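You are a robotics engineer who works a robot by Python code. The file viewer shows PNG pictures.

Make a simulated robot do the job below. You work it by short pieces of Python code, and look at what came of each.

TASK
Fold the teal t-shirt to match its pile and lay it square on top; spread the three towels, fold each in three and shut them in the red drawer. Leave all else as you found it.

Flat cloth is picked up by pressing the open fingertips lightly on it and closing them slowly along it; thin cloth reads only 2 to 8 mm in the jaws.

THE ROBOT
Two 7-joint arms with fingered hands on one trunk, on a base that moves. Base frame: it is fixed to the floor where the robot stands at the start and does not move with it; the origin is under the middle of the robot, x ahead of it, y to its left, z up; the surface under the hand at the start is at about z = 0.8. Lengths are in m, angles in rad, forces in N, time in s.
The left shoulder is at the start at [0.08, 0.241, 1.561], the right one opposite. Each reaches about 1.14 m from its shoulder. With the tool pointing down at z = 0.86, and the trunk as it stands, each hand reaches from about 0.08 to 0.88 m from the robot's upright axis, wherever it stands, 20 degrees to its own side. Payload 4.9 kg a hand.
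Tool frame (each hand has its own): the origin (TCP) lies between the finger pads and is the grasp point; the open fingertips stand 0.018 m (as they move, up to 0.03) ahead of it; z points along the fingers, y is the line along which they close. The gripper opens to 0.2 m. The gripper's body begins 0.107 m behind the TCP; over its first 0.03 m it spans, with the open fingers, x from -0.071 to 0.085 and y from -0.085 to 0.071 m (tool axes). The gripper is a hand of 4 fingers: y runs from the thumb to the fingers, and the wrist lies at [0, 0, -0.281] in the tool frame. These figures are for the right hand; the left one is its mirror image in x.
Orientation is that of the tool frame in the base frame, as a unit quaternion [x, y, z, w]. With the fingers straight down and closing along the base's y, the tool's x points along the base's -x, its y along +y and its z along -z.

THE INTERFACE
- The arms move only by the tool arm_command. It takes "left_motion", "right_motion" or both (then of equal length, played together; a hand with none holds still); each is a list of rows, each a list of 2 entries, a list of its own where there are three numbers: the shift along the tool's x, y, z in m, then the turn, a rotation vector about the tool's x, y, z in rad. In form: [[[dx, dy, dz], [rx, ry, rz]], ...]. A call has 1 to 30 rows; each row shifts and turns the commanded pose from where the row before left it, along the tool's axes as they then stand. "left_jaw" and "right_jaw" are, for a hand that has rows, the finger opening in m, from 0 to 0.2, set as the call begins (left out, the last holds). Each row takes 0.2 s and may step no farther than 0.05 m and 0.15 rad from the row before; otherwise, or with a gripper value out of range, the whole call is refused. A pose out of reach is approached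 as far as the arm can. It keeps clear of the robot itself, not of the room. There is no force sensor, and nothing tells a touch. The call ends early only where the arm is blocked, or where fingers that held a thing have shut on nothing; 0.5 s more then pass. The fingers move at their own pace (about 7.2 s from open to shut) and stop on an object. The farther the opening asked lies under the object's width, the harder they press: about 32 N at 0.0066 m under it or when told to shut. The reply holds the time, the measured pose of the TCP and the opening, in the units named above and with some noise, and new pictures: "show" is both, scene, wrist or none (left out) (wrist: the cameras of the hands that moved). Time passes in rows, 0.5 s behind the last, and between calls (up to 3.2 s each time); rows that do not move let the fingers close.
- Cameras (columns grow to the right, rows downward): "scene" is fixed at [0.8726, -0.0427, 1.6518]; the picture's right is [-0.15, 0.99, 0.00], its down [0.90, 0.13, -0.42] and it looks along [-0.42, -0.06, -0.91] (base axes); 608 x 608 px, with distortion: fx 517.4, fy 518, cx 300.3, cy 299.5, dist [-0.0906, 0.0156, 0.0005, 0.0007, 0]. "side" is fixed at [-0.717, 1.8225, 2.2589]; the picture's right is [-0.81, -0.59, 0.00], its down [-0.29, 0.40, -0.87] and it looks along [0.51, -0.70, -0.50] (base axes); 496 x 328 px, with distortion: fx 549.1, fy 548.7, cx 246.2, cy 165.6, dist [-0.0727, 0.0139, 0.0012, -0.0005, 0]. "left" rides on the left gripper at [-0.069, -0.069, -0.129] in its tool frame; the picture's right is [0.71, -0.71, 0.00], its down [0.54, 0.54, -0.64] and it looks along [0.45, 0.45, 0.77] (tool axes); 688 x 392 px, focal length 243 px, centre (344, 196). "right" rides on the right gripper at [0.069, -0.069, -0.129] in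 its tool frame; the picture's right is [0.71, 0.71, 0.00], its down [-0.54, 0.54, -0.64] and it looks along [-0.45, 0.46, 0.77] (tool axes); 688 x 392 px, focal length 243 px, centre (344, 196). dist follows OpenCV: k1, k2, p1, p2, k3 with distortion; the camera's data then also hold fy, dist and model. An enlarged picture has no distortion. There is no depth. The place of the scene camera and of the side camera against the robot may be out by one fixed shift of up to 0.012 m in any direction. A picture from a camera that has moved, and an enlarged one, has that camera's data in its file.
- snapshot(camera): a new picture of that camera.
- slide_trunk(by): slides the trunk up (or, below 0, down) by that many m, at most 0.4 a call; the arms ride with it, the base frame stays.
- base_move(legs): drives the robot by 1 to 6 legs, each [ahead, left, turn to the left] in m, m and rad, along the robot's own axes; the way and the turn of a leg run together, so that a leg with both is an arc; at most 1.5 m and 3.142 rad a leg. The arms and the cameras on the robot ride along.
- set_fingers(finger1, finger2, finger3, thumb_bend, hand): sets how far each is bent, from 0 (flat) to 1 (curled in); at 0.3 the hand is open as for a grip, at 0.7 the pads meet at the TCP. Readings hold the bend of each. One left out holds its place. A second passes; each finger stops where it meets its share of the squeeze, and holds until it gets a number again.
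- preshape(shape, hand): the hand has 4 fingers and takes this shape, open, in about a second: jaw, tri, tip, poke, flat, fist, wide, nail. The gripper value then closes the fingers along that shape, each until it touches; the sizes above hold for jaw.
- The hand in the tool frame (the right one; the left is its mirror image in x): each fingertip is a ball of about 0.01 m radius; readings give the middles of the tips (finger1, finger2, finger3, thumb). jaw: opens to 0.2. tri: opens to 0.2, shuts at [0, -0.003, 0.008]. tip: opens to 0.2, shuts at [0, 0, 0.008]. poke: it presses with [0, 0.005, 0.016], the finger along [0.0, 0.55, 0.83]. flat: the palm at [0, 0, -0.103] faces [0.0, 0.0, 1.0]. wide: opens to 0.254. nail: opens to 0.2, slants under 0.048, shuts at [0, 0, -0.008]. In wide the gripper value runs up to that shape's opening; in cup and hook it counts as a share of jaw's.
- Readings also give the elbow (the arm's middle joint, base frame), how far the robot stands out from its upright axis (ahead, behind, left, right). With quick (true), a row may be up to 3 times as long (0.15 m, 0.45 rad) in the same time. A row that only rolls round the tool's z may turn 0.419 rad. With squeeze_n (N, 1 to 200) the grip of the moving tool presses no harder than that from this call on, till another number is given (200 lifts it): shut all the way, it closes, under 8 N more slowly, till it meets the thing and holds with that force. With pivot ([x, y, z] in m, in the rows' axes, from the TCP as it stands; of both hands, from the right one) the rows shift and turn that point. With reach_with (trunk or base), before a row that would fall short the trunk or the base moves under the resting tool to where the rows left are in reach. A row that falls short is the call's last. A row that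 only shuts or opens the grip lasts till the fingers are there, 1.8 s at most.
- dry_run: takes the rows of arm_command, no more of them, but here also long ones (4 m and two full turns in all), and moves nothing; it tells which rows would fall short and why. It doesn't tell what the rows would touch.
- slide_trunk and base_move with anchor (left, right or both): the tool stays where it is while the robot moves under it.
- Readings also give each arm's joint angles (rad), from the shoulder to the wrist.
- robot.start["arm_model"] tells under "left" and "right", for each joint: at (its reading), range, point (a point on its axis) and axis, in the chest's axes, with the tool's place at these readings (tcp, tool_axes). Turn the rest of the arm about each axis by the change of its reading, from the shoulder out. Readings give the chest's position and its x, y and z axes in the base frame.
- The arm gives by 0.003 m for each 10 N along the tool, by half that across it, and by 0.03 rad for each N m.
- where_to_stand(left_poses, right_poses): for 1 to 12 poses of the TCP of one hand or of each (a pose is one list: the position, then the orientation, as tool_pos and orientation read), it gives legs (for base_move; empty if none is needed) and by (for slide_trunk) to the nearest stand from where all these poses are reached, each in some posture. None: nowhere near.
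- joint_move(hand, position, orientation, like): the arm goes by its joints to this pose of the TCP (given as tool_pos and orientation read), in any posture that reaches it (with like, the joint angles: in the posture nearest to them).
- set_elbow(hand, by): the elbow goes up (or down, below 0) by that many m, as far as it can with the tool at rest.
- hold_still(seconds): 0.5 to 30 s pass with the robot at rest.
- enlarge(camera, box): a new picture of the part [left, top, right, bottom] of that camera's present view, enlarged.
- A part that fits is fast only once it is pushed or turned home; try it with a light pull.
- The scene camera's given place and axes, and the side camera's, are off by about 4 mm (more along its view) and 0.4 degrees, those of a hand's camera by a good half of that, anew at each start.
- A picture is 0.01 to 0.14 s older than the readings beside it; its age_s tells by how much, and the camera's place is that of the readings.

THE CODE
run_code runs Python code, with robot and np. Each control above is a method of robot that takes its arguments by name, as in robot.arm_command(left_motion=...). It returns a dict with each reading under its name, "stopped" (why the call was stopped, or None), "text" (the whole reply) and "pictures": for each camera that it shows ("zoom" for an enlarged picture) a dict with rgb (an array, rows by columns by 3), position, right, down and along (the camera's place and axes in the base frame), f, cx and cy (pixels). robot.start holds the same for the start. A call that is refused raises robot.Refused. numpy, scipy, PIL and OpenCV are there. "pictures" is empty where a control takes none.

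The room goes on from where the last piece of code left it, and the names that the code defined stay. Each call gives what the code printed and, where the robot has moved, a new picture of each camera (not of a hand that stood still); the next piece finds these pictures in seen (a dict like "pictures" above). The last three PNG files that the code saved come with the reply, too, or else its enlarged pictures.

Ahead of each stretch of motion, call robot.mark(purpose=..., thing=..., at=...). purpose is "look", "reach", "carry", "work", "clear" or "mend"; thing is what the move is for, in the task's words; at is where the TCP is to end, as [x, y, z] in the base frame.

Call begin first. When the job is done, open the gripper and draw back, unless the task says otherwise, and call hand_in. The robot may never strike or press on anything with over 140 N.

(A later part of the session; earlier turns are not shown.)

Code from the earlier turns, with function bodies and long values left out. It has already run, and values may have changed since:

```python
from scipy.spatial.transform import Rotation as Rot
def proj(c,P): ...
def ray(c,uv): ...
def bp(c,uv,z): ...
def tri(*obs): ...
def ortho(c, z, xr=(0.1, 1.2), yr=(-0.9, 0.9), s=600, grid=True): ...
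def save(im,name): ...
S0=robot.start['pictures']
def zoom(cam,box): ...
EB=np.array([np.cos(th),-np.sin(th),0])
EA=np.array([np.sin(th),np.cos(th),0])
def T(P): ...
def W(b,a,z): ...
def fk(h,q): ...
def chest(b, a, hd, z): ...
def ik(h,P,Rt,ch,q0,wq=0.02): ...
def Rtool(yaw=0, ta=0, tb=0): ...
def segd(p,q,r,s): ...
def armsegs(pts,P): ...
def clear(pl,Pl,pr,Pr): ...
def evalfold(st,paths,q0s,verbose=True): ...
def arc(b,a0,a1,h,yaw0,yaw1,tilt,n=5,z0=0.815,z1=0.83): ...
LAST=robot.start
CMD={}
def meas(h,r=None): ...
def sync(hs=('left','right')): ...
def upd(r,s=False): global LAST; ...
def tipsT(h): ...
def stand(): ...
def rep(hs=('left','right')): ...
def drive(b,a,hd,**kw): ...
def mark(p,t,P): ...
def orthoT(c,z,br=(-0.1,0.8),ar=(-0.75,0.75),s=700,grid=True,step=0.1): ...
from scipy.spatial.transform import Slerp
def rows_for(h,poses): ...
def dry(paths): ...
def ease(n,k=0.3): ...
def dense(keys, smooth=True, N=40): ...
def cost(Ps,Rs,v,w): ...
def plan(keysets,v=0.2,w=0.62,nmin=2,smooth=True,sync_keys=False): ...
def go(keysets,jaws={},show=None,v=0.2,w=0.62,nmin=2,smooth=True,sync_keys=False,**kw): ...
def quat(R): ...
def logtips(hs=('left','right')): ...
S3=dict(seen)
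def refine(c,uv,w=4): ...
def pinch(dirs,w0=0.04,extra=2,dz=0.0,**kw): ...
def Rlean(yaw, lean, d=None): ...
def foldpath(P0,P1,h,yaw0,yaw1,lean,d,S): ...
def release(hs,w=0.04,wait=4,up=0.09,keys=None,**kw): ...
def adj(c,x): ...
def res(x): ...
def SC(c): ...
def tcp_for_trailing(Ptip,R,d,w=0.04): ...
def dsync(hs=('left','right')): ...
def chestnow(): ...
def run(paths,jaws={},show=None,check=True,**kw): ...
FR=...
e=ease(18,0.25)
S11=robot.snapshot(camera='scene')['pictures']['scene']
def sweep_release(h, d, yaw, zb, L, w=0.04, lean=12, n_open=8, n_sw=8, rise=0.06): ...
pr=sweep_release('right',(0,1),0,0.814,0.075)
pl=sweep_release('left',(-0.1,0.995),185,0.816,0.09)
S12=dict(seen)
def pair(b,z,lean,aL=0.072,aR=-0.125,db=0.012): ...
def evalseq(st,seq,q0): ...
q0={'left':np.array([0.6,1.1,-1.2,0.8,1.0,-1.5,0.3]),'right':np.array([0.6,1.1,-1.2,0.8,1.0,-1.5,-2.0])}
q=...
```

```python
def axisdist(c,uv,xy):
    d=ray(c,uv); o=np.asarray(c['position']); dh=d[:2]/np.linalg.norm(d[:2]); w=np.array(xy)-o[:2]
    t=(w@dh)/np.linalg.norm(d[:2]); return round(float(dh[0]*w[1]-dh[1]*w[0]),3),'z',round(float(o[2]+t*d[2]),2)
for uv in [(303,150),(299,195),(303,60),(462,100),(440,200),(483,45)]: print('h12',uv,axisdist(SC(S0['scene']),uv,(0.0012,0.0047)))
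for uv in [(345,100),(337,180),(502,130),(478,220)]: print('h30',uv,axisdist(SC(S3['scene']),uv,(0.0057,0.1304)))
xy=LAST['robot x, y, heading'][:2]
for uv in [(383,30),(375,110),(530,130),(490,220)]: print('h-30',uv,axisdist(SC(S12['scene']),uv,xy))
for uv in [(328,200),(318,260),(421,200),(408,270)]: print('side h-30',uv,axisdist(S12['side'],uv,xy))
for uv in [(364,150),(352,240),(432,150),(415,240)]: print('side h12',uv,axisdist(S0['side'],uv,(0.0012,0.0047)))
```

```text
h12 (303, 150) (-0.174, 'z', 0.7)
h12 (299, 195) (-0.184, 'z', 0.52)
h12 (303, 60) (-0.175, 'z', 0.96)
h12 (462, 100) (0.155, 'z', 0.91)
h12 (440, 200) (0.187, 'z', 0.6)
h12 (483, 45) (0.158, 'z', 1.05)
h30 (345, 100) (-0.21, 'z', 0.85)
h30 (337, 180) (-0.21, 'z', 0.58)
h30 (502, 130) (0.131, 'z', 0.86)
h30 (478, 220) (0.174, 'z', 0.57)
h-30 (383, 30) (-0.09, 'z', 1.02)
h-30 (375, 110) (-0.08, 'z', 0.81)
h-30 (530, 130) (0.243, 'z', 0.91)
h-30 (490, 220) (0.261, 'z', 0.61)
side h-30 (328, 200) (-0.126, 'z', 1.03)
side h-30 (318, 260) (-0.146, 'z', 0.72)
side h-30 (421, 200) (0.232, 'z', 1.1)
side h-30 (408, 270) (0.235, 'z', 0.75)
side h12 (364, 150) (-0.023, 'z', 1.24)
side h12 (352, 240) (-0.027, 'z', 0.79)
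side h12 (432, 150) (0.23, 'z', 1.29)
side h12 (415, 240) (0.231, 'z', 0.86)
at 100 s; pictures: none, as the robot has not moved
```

```python
gL=np.array([0.622,0.070]); gR=np.array([0.608,-0.130])
mark('reach','teal t-shirt',W(*gL,0.823))
go({'left':[(W(0.54,0.12,0.94),Rtool(120))],'right':[(W(0.36,-0.19,0.94),Rtool(-70))]},jaws={'left':0.048,'right':0.048},v=0.22); rep()
drive(-0.225,-0.028,0,anchor='both'); dsync(); rep()
```

```text
t 103.8 stand [ -0.323  -0.038 -29.927   1.345]
left T [0.5395 0.1192 0.9399] err(b,a,z) [-0.0005 -0.0008 -0.0001] rot err 0.004 w 0.0484 bend [0.0, 0.6, 0.0, 0.6] q [1.257, 1.328, -1.569, 1.543, 1.326, -1.56, -1.808] el [0.22 0.39 1.24]
right T [ 0.3601 -0.1896  0.9401] err(b,a,z) [0.0001 0.0004 0.0001] rot err 0.003 w 0.0483 bend [0.0, 0.6, 0.0, 0.61] q [-0.038, 1.381, -1.583, 1.272, 1.389, -1.501, 0.447] el [ 0.04 -0.45  1.26]
t 108.6 stand [-0.228 -0.031 -0.248  1.344]
left T [0.5384 0.115  0.9407] err(b,a,z) [-0.0001 -0.0014  0.0007] rot err 0.000 w 0.0484 bend [0.0, 0.6, 0.0, 0.6] q [0.579, 1.328, -1.553, 1.475, 1.323, -1.564, -1.723] el [0.24 0.41 1.24]
right T [ 0.3571 -0.1938  0.9407] err(b,a,z) [-0.0003 -0.0023  0.0004] rot err 0.000 w 0.0483 bend [0.0, 0.6, 0.0, 0.61] q [0.841, 1.346, -1.703, 2.054, 1.311, -1.559, 0.876] el [ 0.18 -0.57  1.24]
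at 109 s; pictures: scene, right, left, side
```

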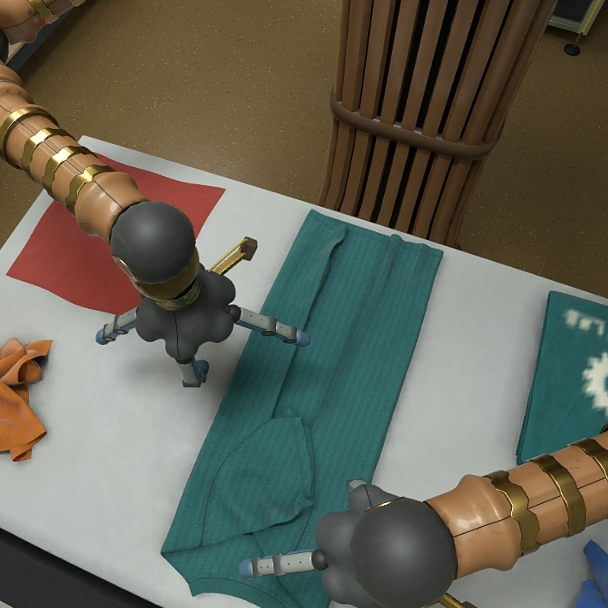

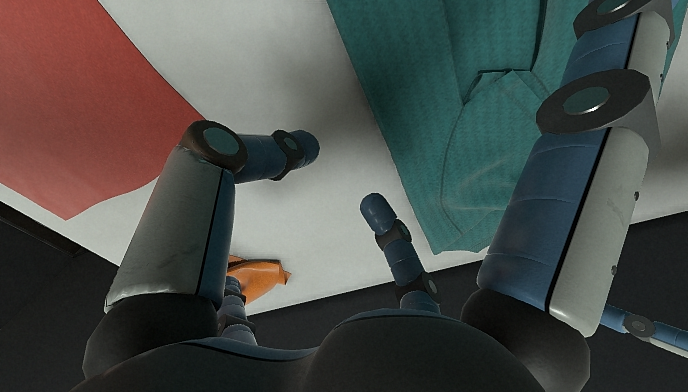

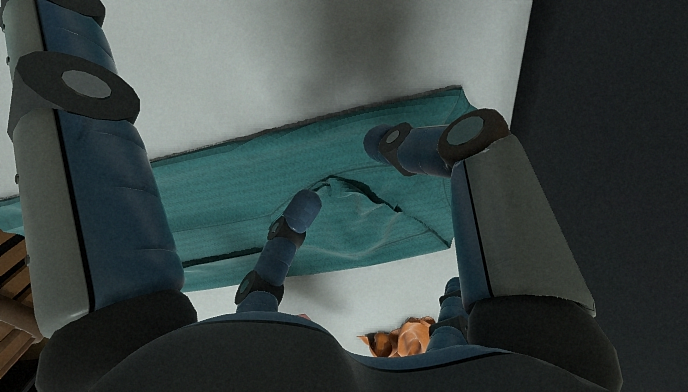

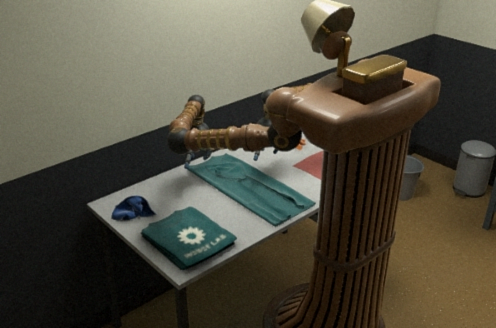

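```python
print(T(bp(seen['left'],(462,87),0.805)),T(bp(seen['left'],(450,248),0.805)),T(bp(SC(seen['scene']),(161,552),0.805)))
go({'left':[(W(*gL,0.90),Rtool(105)),(W(*gL,0.838),Rtool(105))],'right':[(W(gR[0]-0.03,gR[1]-0.01,0.90),Rtool(-75)),(W(*gR,0.838),Rtool(-75))]})
go({'left':[(W(*gL,0.8205),Rtool(105))],'right':[(W(*gR,0.8205),Rtool(-75))]},nmin=4); rep()
```

```text
[0.6615 0.1052 0.805 ] [ 0.6522 -0.1651  0.805 ] [ 0.6534 -0.1539  0.805 ]
t 112.9 stand [-0.228 -0.031 -0.248  1.344]
left T [0.6218 0.0707 0.8219] err(b,a,z) [-0.0002  0.0007  0.0014] rot err 0.002 w 0.0489 bend [0.0, 0.61, 0.0, 0.6] q [0.288, 1.243, -1.578, 0.925, 1.309, -1.365, -2.211] el [0.28 0.29 1.2 ]
right T [ 0.608  -0.1304  0.8221] err(b,a,z) [ 0.     -0.0004  0.0016] rot err 0.003 w 0.0486 bend [0.0, 0.6, 0.0, 0.6] q [0.311, 1.253, -1.618, 0.997, 1.318, -1.36, 0.454] el [ 0.27 -0.36  1.2 ]
at 113 s; pictures: scene, right, left, side
```

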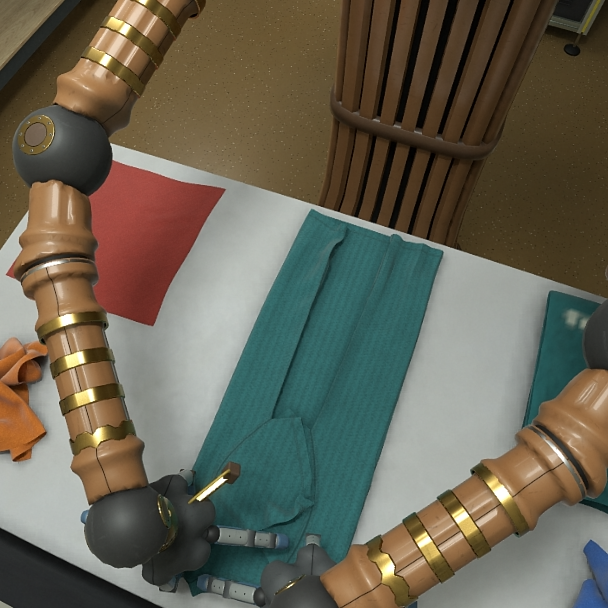

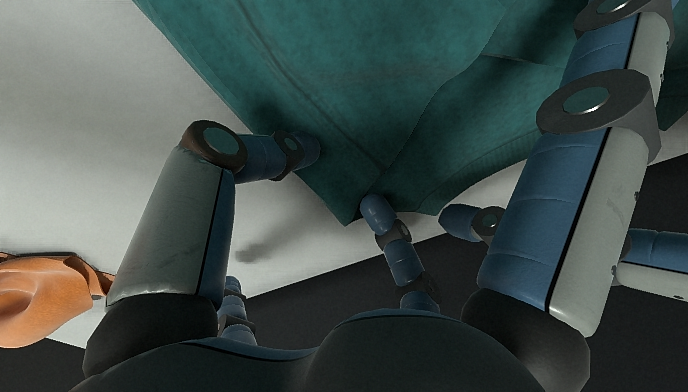

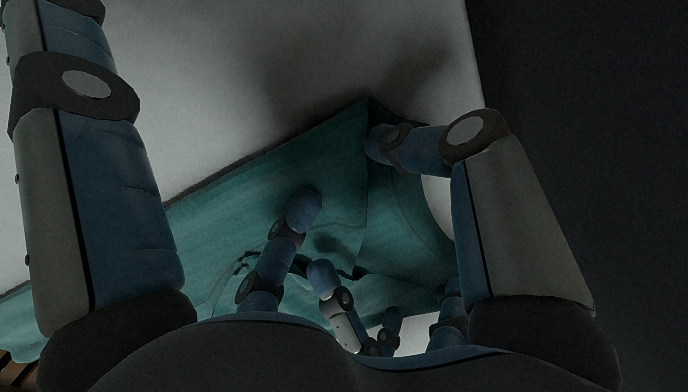

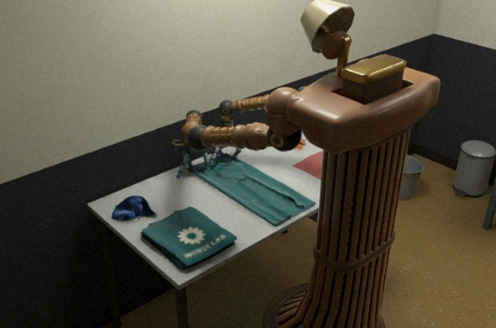

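```python
go({'left':[(W(*gL,0.8188),Rtool(105))],'right':[(W(*gR,0.8188),Rtool(-75))]},nmin=1)
pinch({'left':(-0.966,-0.259),'right':(-0.966,-0.259)},w0=0.048,extra=3); rep()
a=zoom('right',[270,120,430,230]); b=zoom('left',[270,110,430,220])
PL0,PR0=CMD['left'][0].copy(),CMD['right'][0].copy()
def both(db,z,lean,da=0):
    o={}
    for h,P0,yaw in(('left',PL0,105),('right',PR0,-75)):
        P=P0+db*EB+da*EA; P[2]=z; o[h]=(P,Rlean(yaw,lean,(1,0)))
    return o
def gob(seq,**kw): return go({h:[p[h] for p in seq] for h in('left','right')},**kw)
mark('work','teal t-shirt',W(0.04,0.06,0.845))
gob([both(-0.005,0.845,0),both(-0.04,0.885,8)],v=0.1); rep()
```

```text
t 116.5 stand [-0.228 -0.031 -0.248  1.344]
left T [0.6017 0.0652 0.822 ] err(b,a,z) [0.001  0.0009 0.0032] rot err 0.004 w 0.0001 bend [0.2, 0.7, 0.21, 0.7] q [0.332, 1.232, -1.59, 1.037, 1.279, -1.377, -2.143] el [0.27 0.31 1.2 ]
right T [ 0.5877 -0.1353  0.8219] err(b,a,z) [0.001  0.0004 0.0031] rot err 0.004 w 0.0027 bend [0.23, 0.69, 0.23, 0.7] q [0.374, 1.241, -1.628, 1.112, 1.288, -1.37, 0.511] el [ 0.26 -0.39  1.2 ]
t 118.2 stand [-0.228 -0.031 -0.248  1.344]
left T [0.5611 0.0649 0.886 ] err(b,a,z) [0.0004 0.0006 0.001 ] rot err 0.002 w 0.0001 bend [0.26, 0.7, 0.26, 0.7] q [0.487, 1.297, -1.641, 1.447, 1.166, -1.424, -1.878] el [0.26 0.37 1.22]
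right T [ 0.5473 -0.1361  0.8854] err(b,a,z) [ 0.0005 -0.0004  0.0004] rot err 0.002 w 0.0027 bend [0.26, 0.69, 0.26, 0.7] q [0.557, 1.292, -1.653, 1.513, 1.201, -1.368, 0.73] el [ 0.24 -0.46  1.22]
at 118 s; pictures: scene, right, left, side, 133_zoom.png, 134_zoom.png
```

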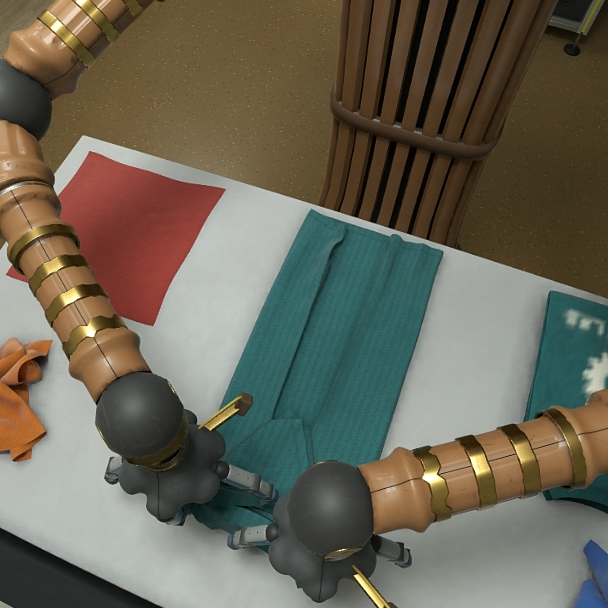

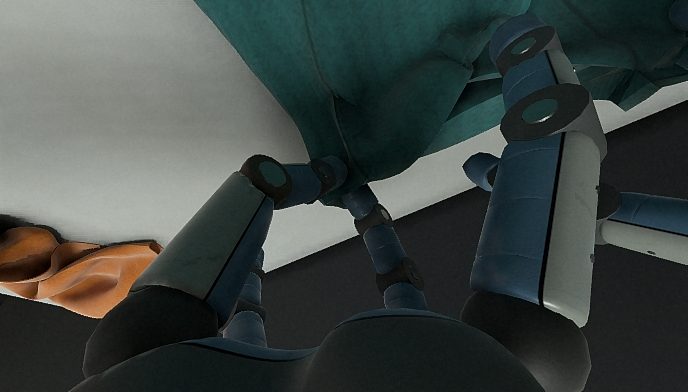

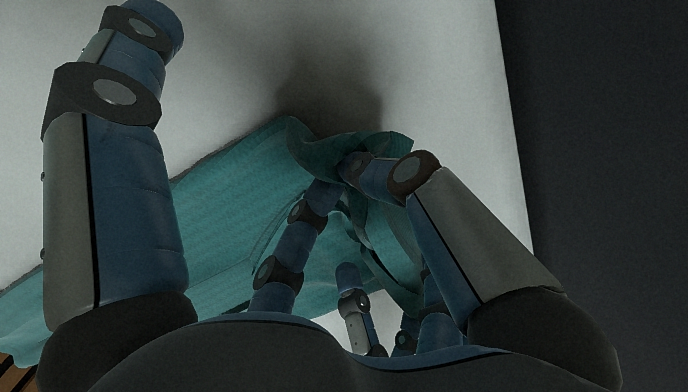

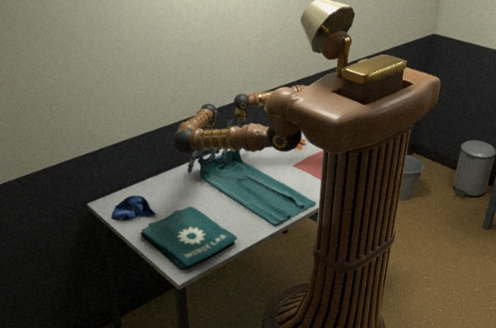

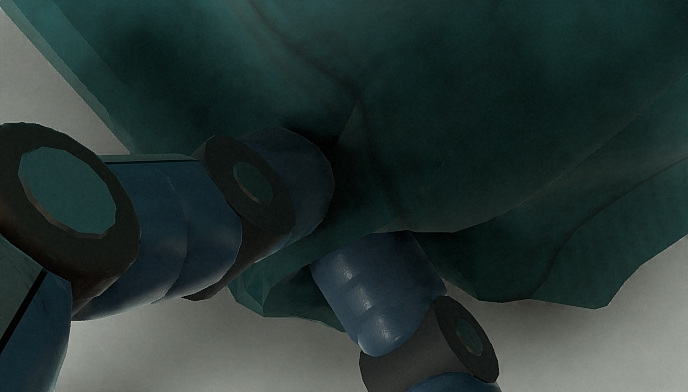

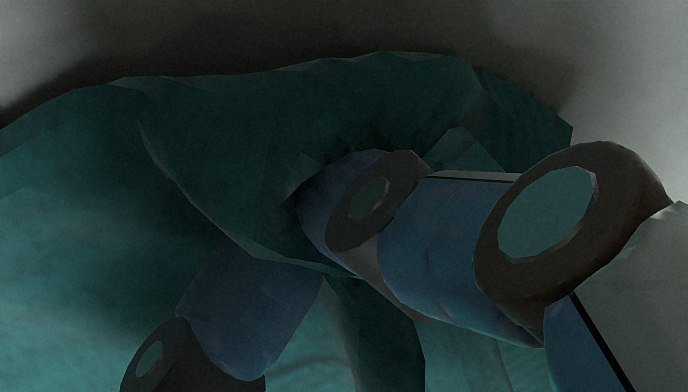

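```python
def both2(b,z,lean,dlr,yw):
    return {'left':(W(b+dlr/2,0.066,z),Rlean(90+yw,lean,(1,0))),'right':(W(b-dlr/2,-0.136,z),Rlean(-90+yw,lean,(1,0)))}
gob([both2(0.40,1.005,28,0.007,18)],v=0.16)
drive(-0.46,-0.03,0,anchor='both'); dsync(); rep()
```

```text
t 126.2 stand [-0.453 -0.029 -0.018  1.345]
left T [0.4046 0.0658 1.0053] err(b,a,z) [-0.0004 -0.0004  0.0005] rot err 0.000 w 0.0 bend [0.26, 0.7, 0.26, 0.7] q [0.454, 1.431, -1.609, 1.527, 0.942, -1.445, -1.703] el [0.04 0.37 1.28]
right T [ 0.3981 -0.1366  1.0054] err(b,a,z) [ 0.0002 -0.0002  0.0002] rot err 0.000 w 0.0025 bend [0.26, 0.69, 0.26, 0.7] q [0.641, 1.377, -1.566, 1.623, 1.059, -1.203, 0.723] el [ 0.   -0.5   1.26]
at 126 s; pictures: scene, right, left, side
```

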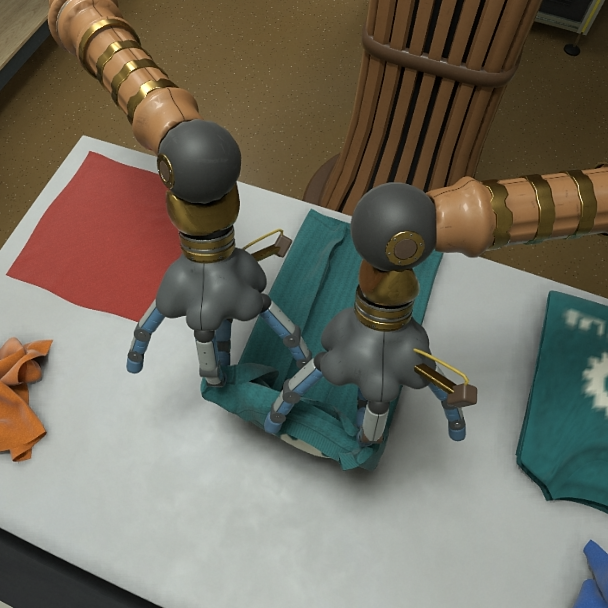

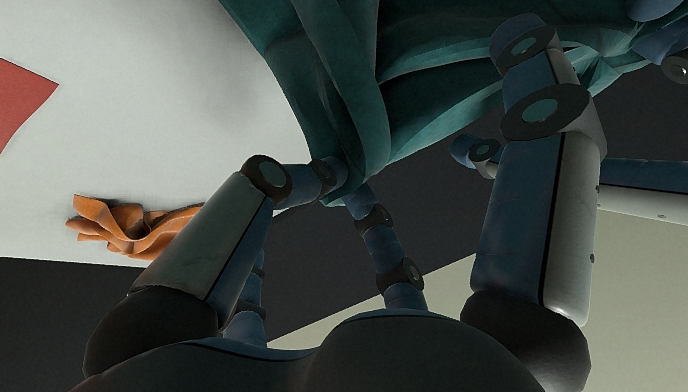

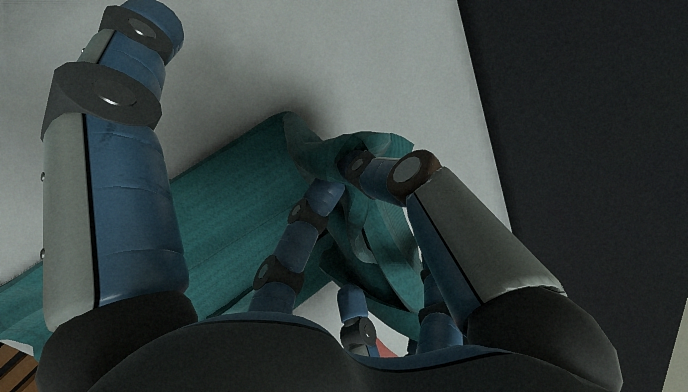

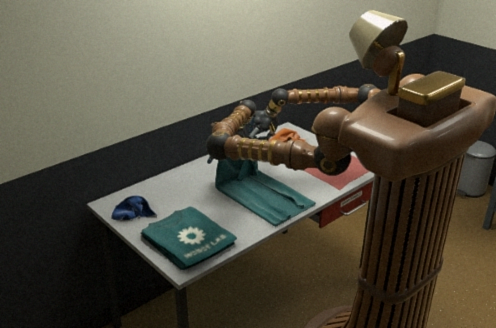

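```python
gob([both2(0.29,1.06,33,0.0,20),both2(0.15,0.975,35,-0.008,22),both2(0.066,0.855,35,-0.012,22)],v=0.14,sync_keys=True); rep()
S13=robot.snapshot(camera='scene')['pictures']['scene']
save(orthoT(SC(S13),0.812,(-0.15,0.5),(-0.4,0.35),1300,step=0.05),'o1.png')
```

```text
t 131.8 stand [-0.453 -0.029 -0.018  1.346]
left T [0.06   0.0653 0.8549] err(b,a,z) [-0.     -0.0007 -0.0001] rot err 0.004 w 0.0 bend [0.26, 0.71, 0.26, 0.7] q [0.545, 1.251, -2.135, 2.283, 0.485, -1.787, -0.88] el [0.   0.4  1.18]
right T [ 0.0721 -0.1363  0.8552] err(b,a,z) [ 0.0001 -0.0003  0.0002] rot err 0.002 w 0.0025 bend [0.26, 0.69, 0.26, 0.7] q [1.1, 1.101, -2.169, 2.379, 0.276, -1.265, 1.145] el [-0.17 -0.6   1.12]
at 132 s; pictures: scene, right, left, side, o1.png
```

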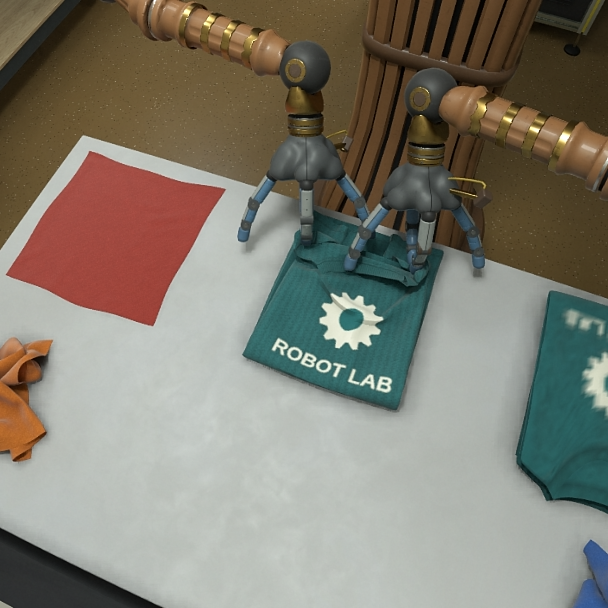

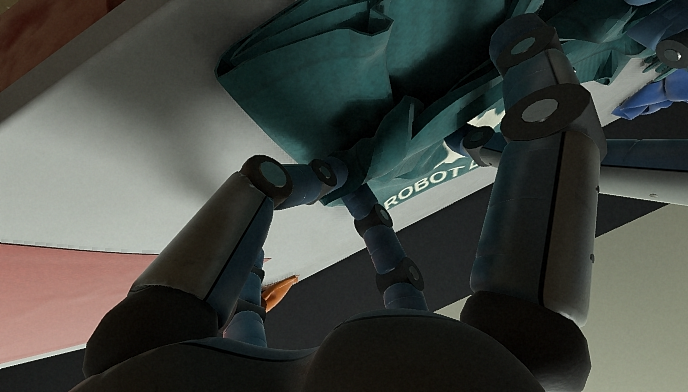

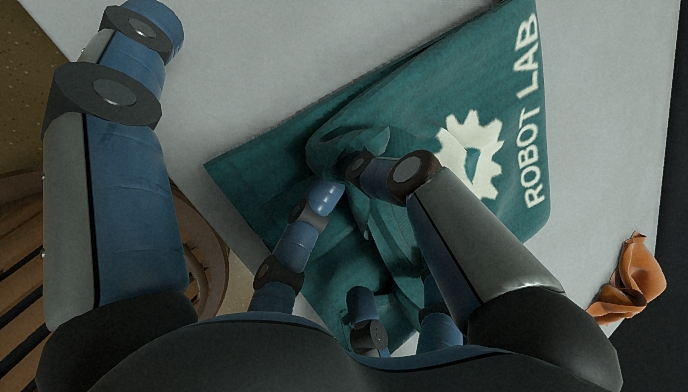

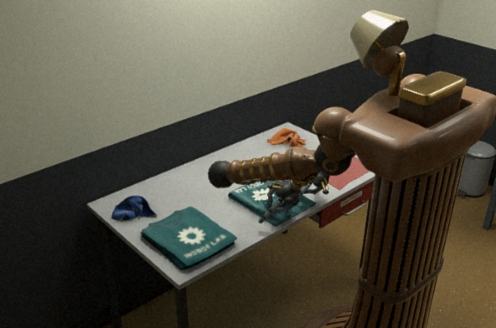

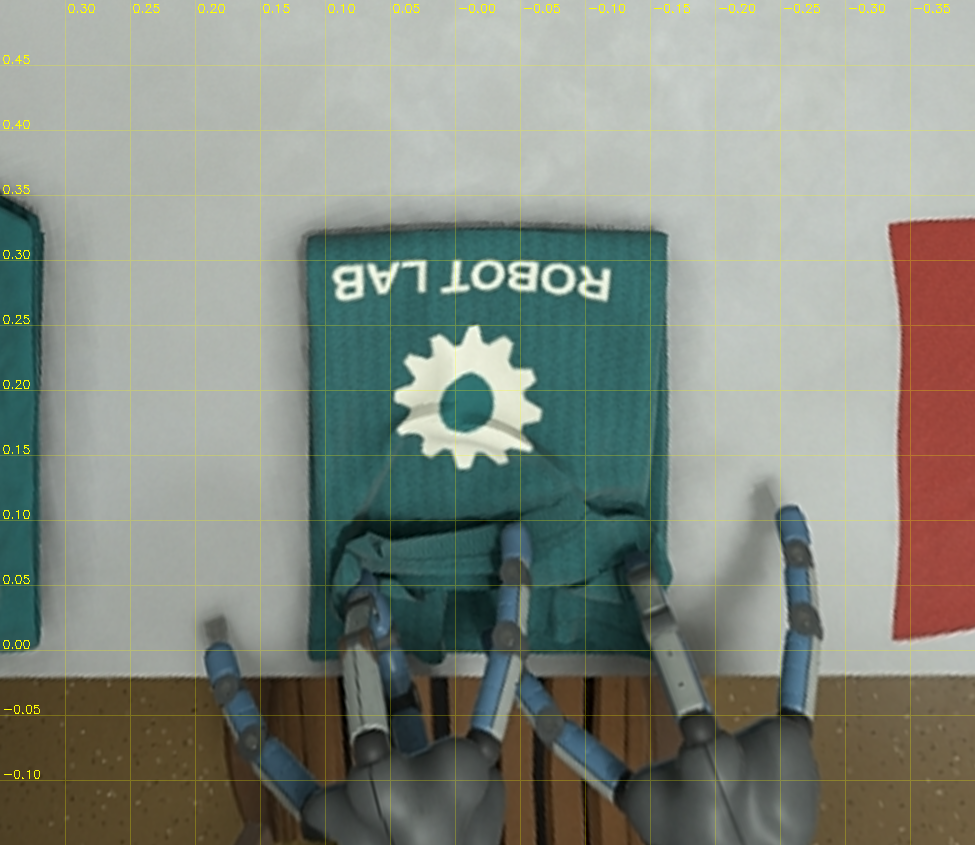

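```python
gob([both2(0.046,0.845,35,-0.012,22)],v=0.06,nmin=3)
mark('clear','teal t-shirt',W(-0.06,0.08,0.92))
pl=sweep_release('left',(-0.99,0.12),112,0.821,0.10,w=0.04,n_open=8,n_sw=9); pr=sweep_release('right',(-0.99,-0.12),-68,0.821,0.10,w=0.04,n_open=8,n_sw=9)
run({'right':pr,'left':pl},{'left':0.04,'right':0.04}); rep()
S14=robot.snapshot(camera='scene')['pictures']['scene']
save(orthoT(SC(S14),0.812,(-0.15,0.5),(-0.4,0.35),1300,step=0.05),'o1.png')
```

```text
t 138.4 stand [-0.453 -0.029 -0.018  1.344]
left T [-0.0832  0.0727  0.9225] err(b,a,z) [-0.0005 -0.0009 -0.0006] rot err 0.003 w 0.0406 bend [0.0, 0.62, 0.0, 0.62] q [0.864, 1.262, -1.855, 2.402, 1.347, -1.538, -1.189] el [-0.07  0.51  1.2 ]
right T [-0.0705 -0.1551  0.9232] err(b,a,z) [ 0.0002 -0.0003  0.0001] rot err 0.002 w 0.04 bend [0.0, 0.62, 0.0, 0.62] q [0.803, 1.267, -1.834, 2.36, 1.365, -1.681, 1.22] el [-0.05 -0.55  1.2 ]
at 138 s; pictures: scene, right, left, side, o1.png
```

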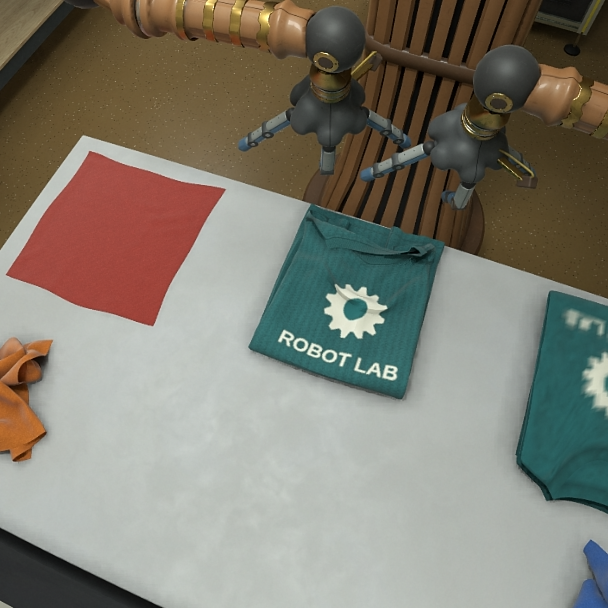

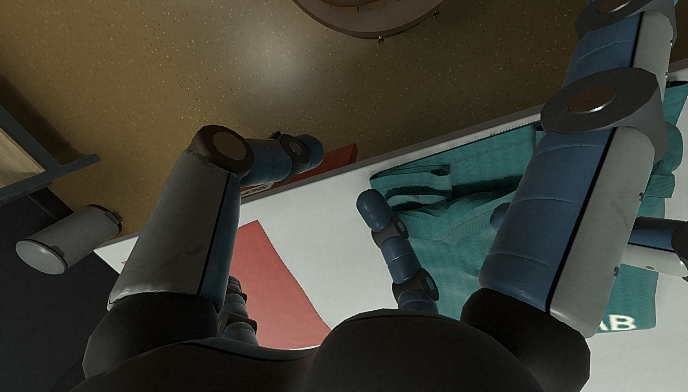

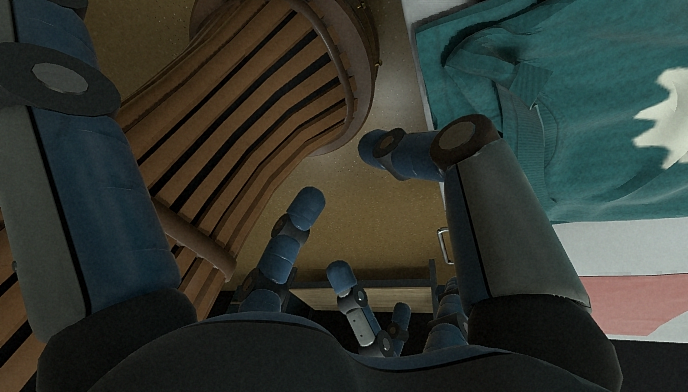

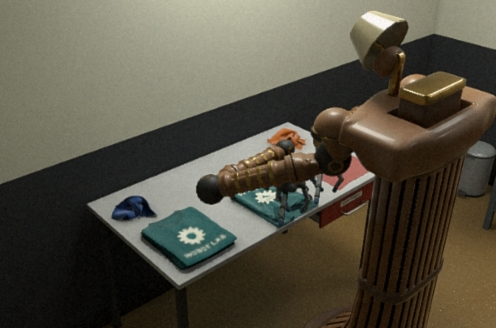

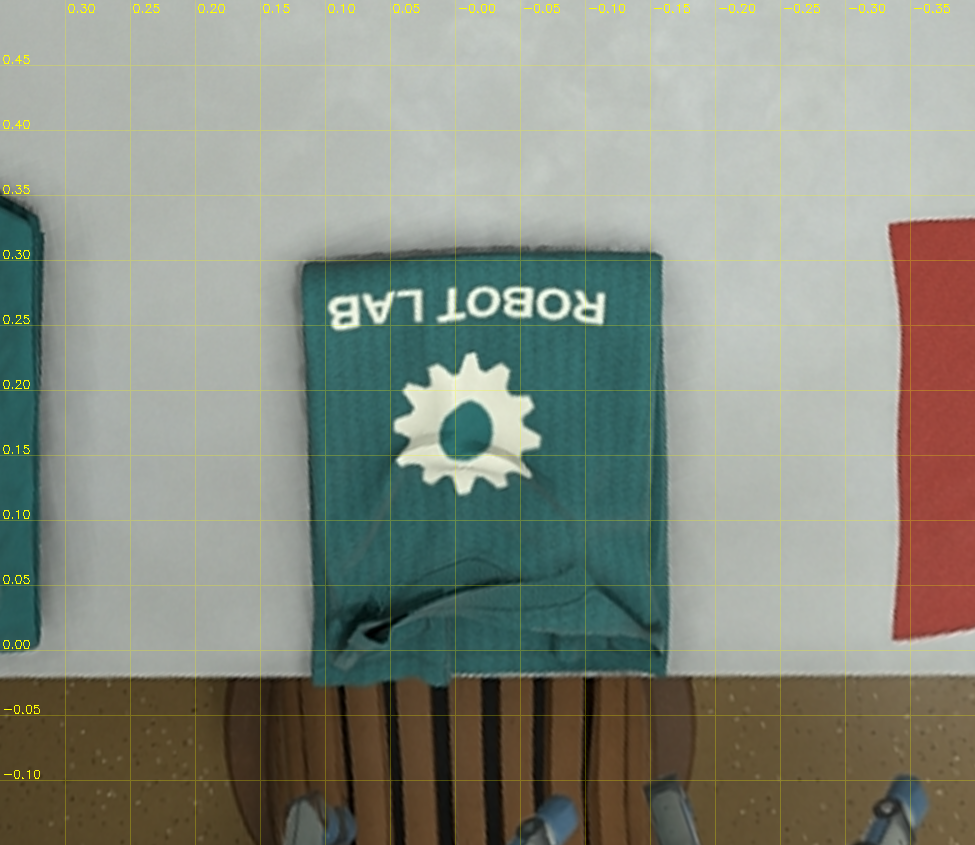

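```python
S14=dict(seen)
Za=zoom('scene',[290,190,460,360]); Zb=zoom('left',[400,0,688,230]); Zc=zoom('right',[350,130,560,300])
```

```text
at 138 s; pictures: 153_zoom.png, 154_zoom.png, 155_zoom.png
```

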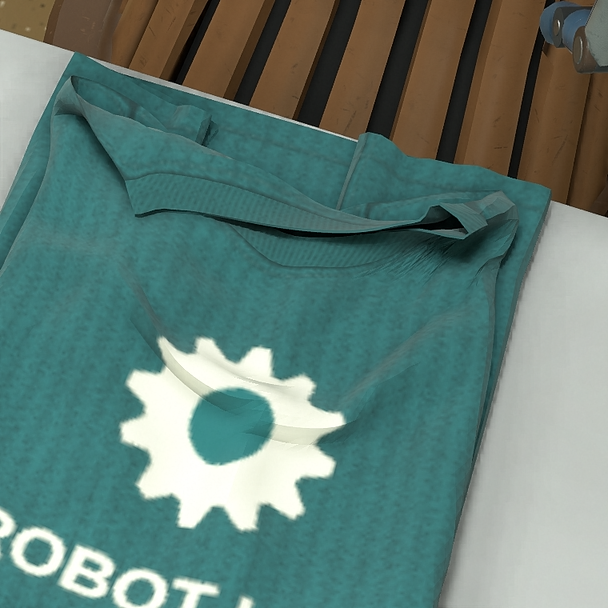

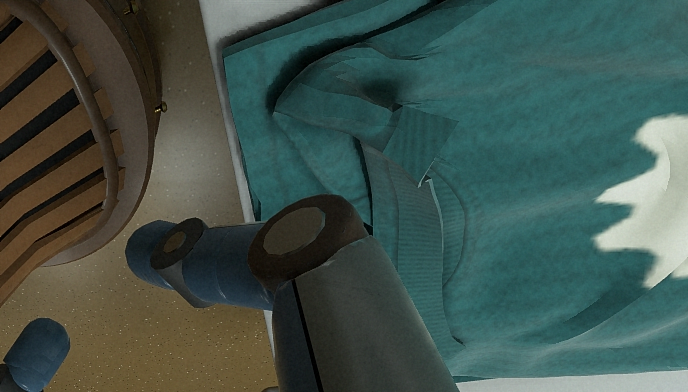

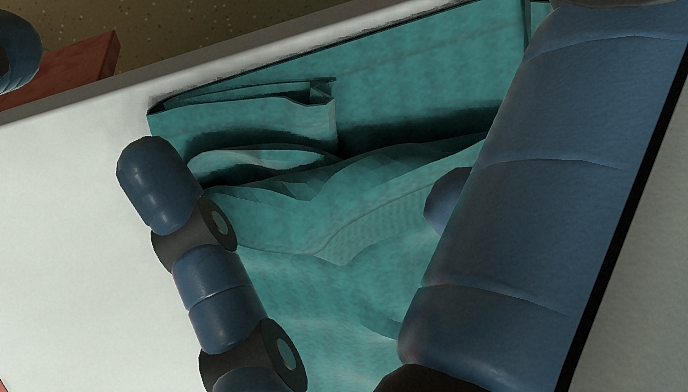

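```python
A=SC(Za)
for n,o in [('R neck tip',[(A,(136,215)),(Zb,(465,343))]),('R neck tip',[(A,(136,215)),(Zc,(357,288))]),('L neck tip',[(A,(471,234)),(Zb,(459,121))]),('L neck tip2',[(A,(487,222)),(Zb,(459,121))]),('L sh',[(A,(502,191)),(Zb,(274,113))]),('hemL',[(A,(552,188)),(Zb,(223,50))]),('hemR',[(A,(78,51)),(Zc,(147,112))]),
   ('tooth',[(A,(269,349)),(Zb,(595,243))]),('tooth',[(A,(269,349)),(Zb,(595,201))]),('tooth',[(A,(314,384)),(Zb,(595,201))]),('tooth',[(A,(341,412)),(Zb,(633,146))]),('tooth',[(A,(211,338)),(Zb,(645,288))])]:
    p,e=tri(*o); print(n,T(p),e)
for uv in [(136,215),(180,210),(300,232),(380,230),(440,208),(471,234),(70,75),(200,145),(340,210),(240,228),(281,266),(370,272)]: print(uv,T(bp(A,uv,0.822)))
```

```text
R neck tip [ 0.0822 -0.09    0.8352] [0.0002, 0.0002]
R neck tip [ 0.0889 -0.0884  0.8464] [0.0002, 0.0002]
L neck tip [0.0487 0.075  0.8624] [0.0002, 0.0002]
L neck tip2 [0.045  0.0801 0.8715] [0.0002, 0.0002]
L sh [-0.0073  0.0848  0.8252] [0.0008, 0.0008]
hemL [-0.0246  0.1122  0.8143] [0.0017, 0.0017]
hemR [-0.019  -0.1603  0.8144] [0.0013, 0.0013]
tooth [ 0.1253 -0.0097  0.8377] [0.0112, 0.0112]
tooth [ 0.1247 -0.0041  0.8246] [0.003, 0.003]
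tooth [0.1275 0.0125 0.8276] [0.0167, 0.0167]
tooth [0.1364 0.0306 0.8205] [0.0149, 0.0149]
tooth [ 0.14   -0.0346  0.852 ] [0.0073, 0.0073]
(136, 215) [ 0.0746 -0.0919  0.822 ]
(180, 210) [ 0.0634 -0.0711  0.822 ]
(300, 232) [ 0.0536 -0.0076  0.822 ]
(380, 230) [0.0374 0.0315 0.822 ]
(440, 208) [0.0131 0.0575 0.822 ]
(471, 234) [0.0227 0.0771 0.822 ]
(70, 75) [ 0.0031 -0.1558  0.822 ]
(200, 145) [ 0.0209 -0.0743  0.822 ]
(340, 210) [0.0332 0.0082 0.822 ]
(240, 228) [ 0.0626 -0.0379  0.822 ]
(281, 266) [ 0.0768 -0.0107  0.822 ]
(370, 272) [0.0637 0.0338 0.822 ]
at 138 s; pictures: none, as the robot has not moved
```

```python
r=upd(robot.preshape(shape='jaw',hand='right'))
Rs=Rtool(-45,0,-25); off=Rs@np.array([-0.05,0.05,0.008])
k=[W(*p)-off for p in [(0.13,-0.012,0.885),(0.125,-0.012,0.8345),(0.03,-0.012,0.832),(-0.055,-0.012,0.829)]]
mark('work','teal t-shirt',k[-1])
go({'left':[(W(-0.02,0.27,0.96),Rtool(108)),(W(0.12,0.36,0.97),Rtool(105))],'right':[(k[0]+[0,0,0.01]-0.05*EA,Rtool(-52,0,-20)),(k[0],Rs),(k[1],Rs)]},jaws={'right':0.18}); rep(); print(tipsT('right'))
go({'right':[(k[2],Rs),(k[3],Rs),(k[3]+[0,0,0.07],Rs)]},v=0.1); rep(('right',))
Za=zoom('scene',[240,180,460,410])
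```

```text
t 143.0 stand [-0.453 -0.029 -0.018  1.344]
left T [0.1194 0.3607 0.969 ] err(b,a,z) [-0.0006  0.0007 -0.001 ] rot err 0.004 w 0.0406 bend [0.0, 0.62, 0.0, 0.62] q [1.257, 1.515, -1.749, 2.051, 1.431, -1.44, -2.073] el [-0.2   0.62  1.31]
right T [ 0.0644 -0.0117  0.8718] err(b,a,z) [0.0001 0.0003 0.0002] rot err 0.005 w 0.1784 bend [0.34, 0.34, 0.34, 0.35] q [0.405, 1.18, -1.669, 1.644, 1.587, -1.639, 0.49] el [ 0.02 -0.39  1.17]
[[-0.0032  0.0593  0.8941]
 [ 0.1253  0.059   0.8338]
 [ 0.1248 -0.0824  0.8352]
 [-0.0028 -0.0821  0.8942]]
t 146.4 stand [-0.453 -0.029 -0.018  1.345]
right T [-0.1162 -0.0116  0.9359] err(b,a,z) [-0.0005  0.0004 -0.0002] rot err 0.004 w 0.1802 bend [0.34, 0.34, 0.34, 0.34] q [0.496, 1.147, -1.707, 2.166, 1.576, -1.646, 0.934] el [ 0.   -0.43  1.16]
at 146 s; pictures: scene, right, left, side, 161_zoom.png
```

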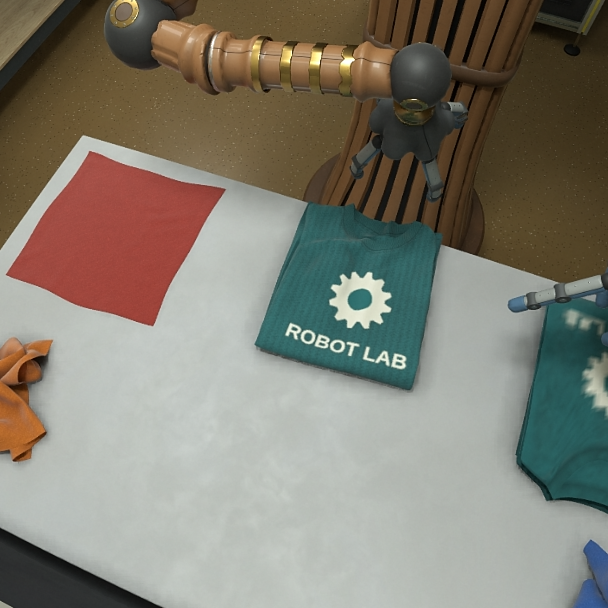

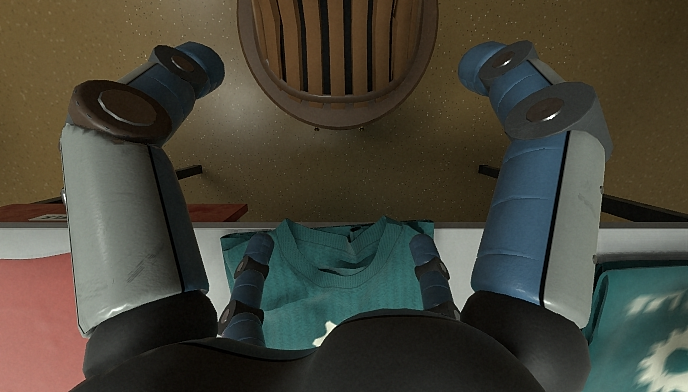

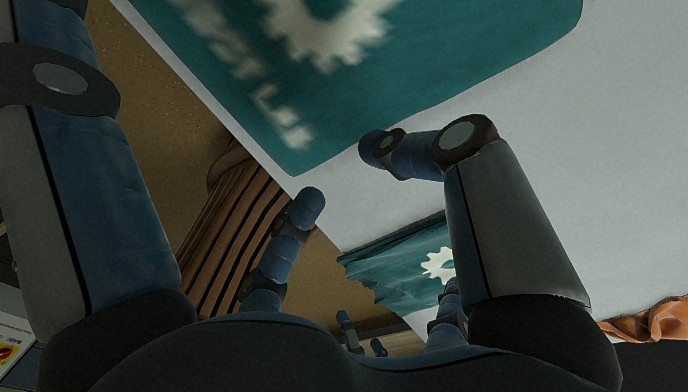

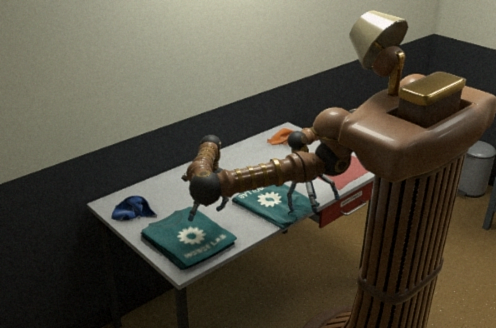

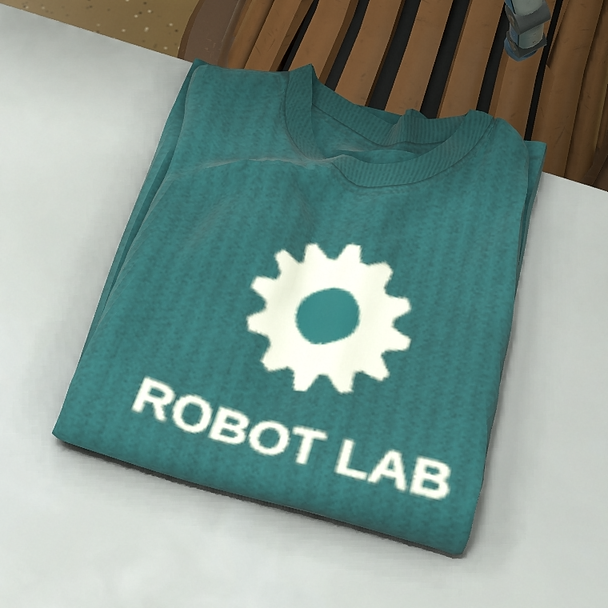

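```python
S15=dict(seen); A=SC(Za)
for n,uv,z in [('foldR',(52,433),0.808),('foldL',(463,558),0.808),('hemR',(196,59),0.812),('hemL',(546,142),0.812),('neckR',(310,63),0.822),('neckL',(473,110),0.822),('gear',(328,316),0.82)]: print(n,T(bp(A,uv,z)))
save(orthoT(SC(S15['scene']),0.812,(-0.15,0.5),(-0.4,0.35),1300,step=0.05),'o1.png')
save(np.hstack([orthoT(S15['left'],0.838,(-0.05,0.45),(0.25,0.65),1100,step=0.05),orthoT(SC(S15['scene']),0.838,(-0.05,0.45),(0.25,0.65),1100,step=0.05)]),'o2.png')
print([l for l in LAST['text'].split('\n') if 'allow' in l])
```

```text
foldR [ 0.2937 -0.1506  0.808 ]
foldL [0.2784 0.1289 0.808 ]
hemR [-0.0231 -0.1659  0.812 ]
hemL [-0.0452  0.1014  0.812 ]
neckR [-0.0432 -0.0822  0.822 ]
neckL [-0.046   0.0435  0.822 ]
gear [ 0.1515 -0.0045  0.82  ]
["right joints allow a turn about the tool's z of: [2.094, -3.84]"]
at 146 s; pictures: o1.png, o2.png
```

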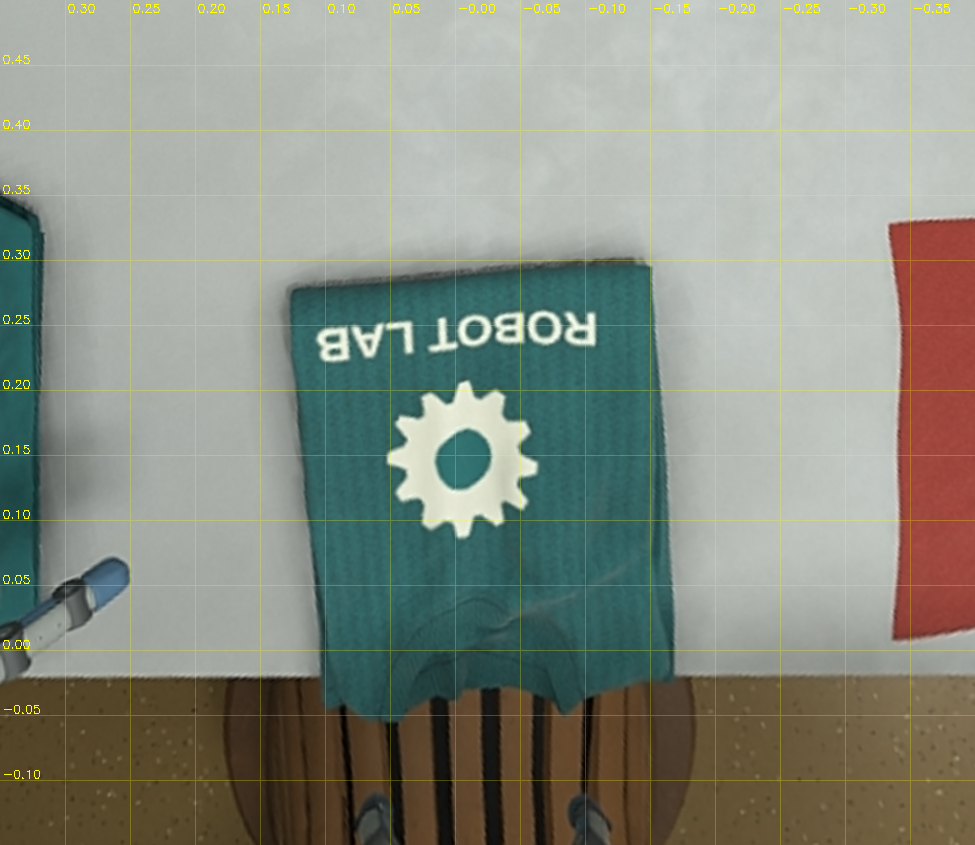

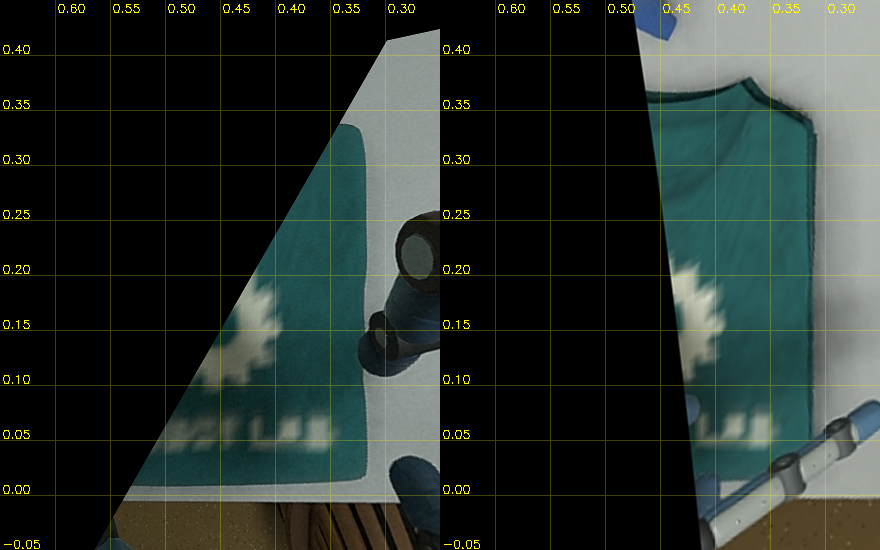

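```python
c=np.array([0.125,-0.021])
mark('reach','teal t-shirt',W(*c,0.825))
go({'right':[(W(0.08,-0.02,0.915),Rtool(-41)),(W(*c,0.845),Rtool(-41))]},jaws={'right':0.2})
go({'right':[(W(*c,0.8235),Rtool(-41))]},nmin=4); rep(('right',)); print(tipsT('right'))
```

```text
t 149.6 stand [-0.453 -0.029 -0.018  1.345]
right T [ 0.1251 -0.0209  0.826 ] err(b,a,z) [0.0001 0.0001 0.0025] rot err 0.005 w 0.1999 bend [0.3, 0.3, 0.3, 0.3] q [0.459, 1.204, -1.796, 1.792, 1.157, -1.449, 0.552] el [ 0.02 -0.42  1.18]
[[ 0.0422  0.0518  0.8177]
 [ 0.1977  0.062   0.8181]
 [ 0.2086 -0.0927  0.8185]
 [ 0.0521 -0.1038  0.8178]]
at 150 s; pictures: scene, right, side
```

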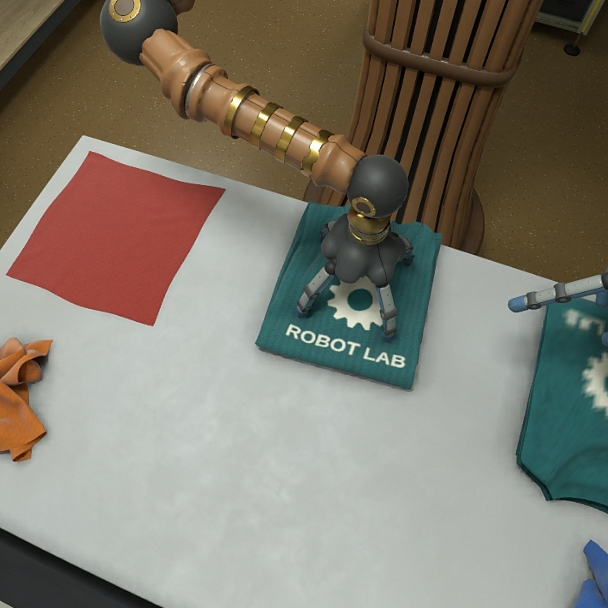

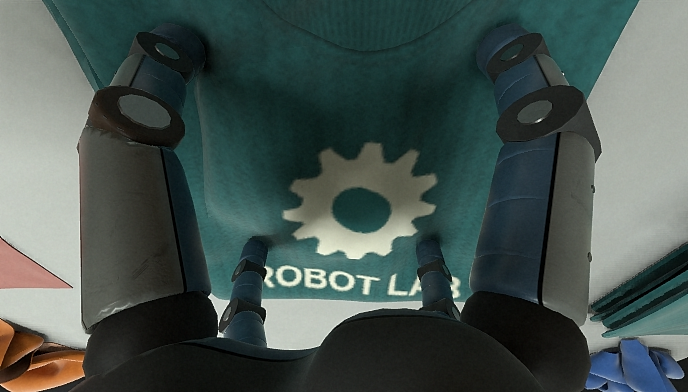

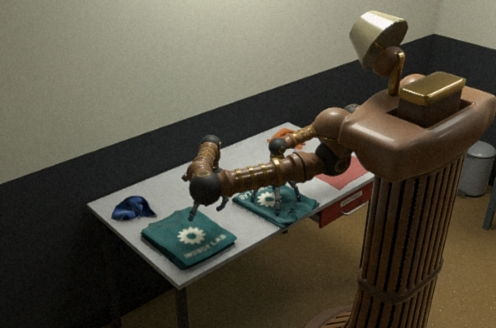

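```python
mark('work','teal t-shirt',W(0.215,0.035,0.825))
go({'right':[(W(0.185,-0.015,0.8238),Rtool(-31)),(W(0.215,-0.005,0.8238),Rtool(9))]},v=0.08,w=0.45); rep(('right',))
```

```text
t 153.1 stand [-0.453 -0.029 -0.018  1.346]
right T [ 0.2156 -0.0047  0.8261] err(b,a,z) [0.0006 0.0003 0.0023] rot err 0.009 w 0.1996 bend [0.3, 0.3, 0.3, 0.3] q [0.332, 1.297, -1.796, 1.508, 1.3, -1.335, -0.476] el [ 0.04 -0.37  1.22]
at 153 s; pictures: scene, right, side
```

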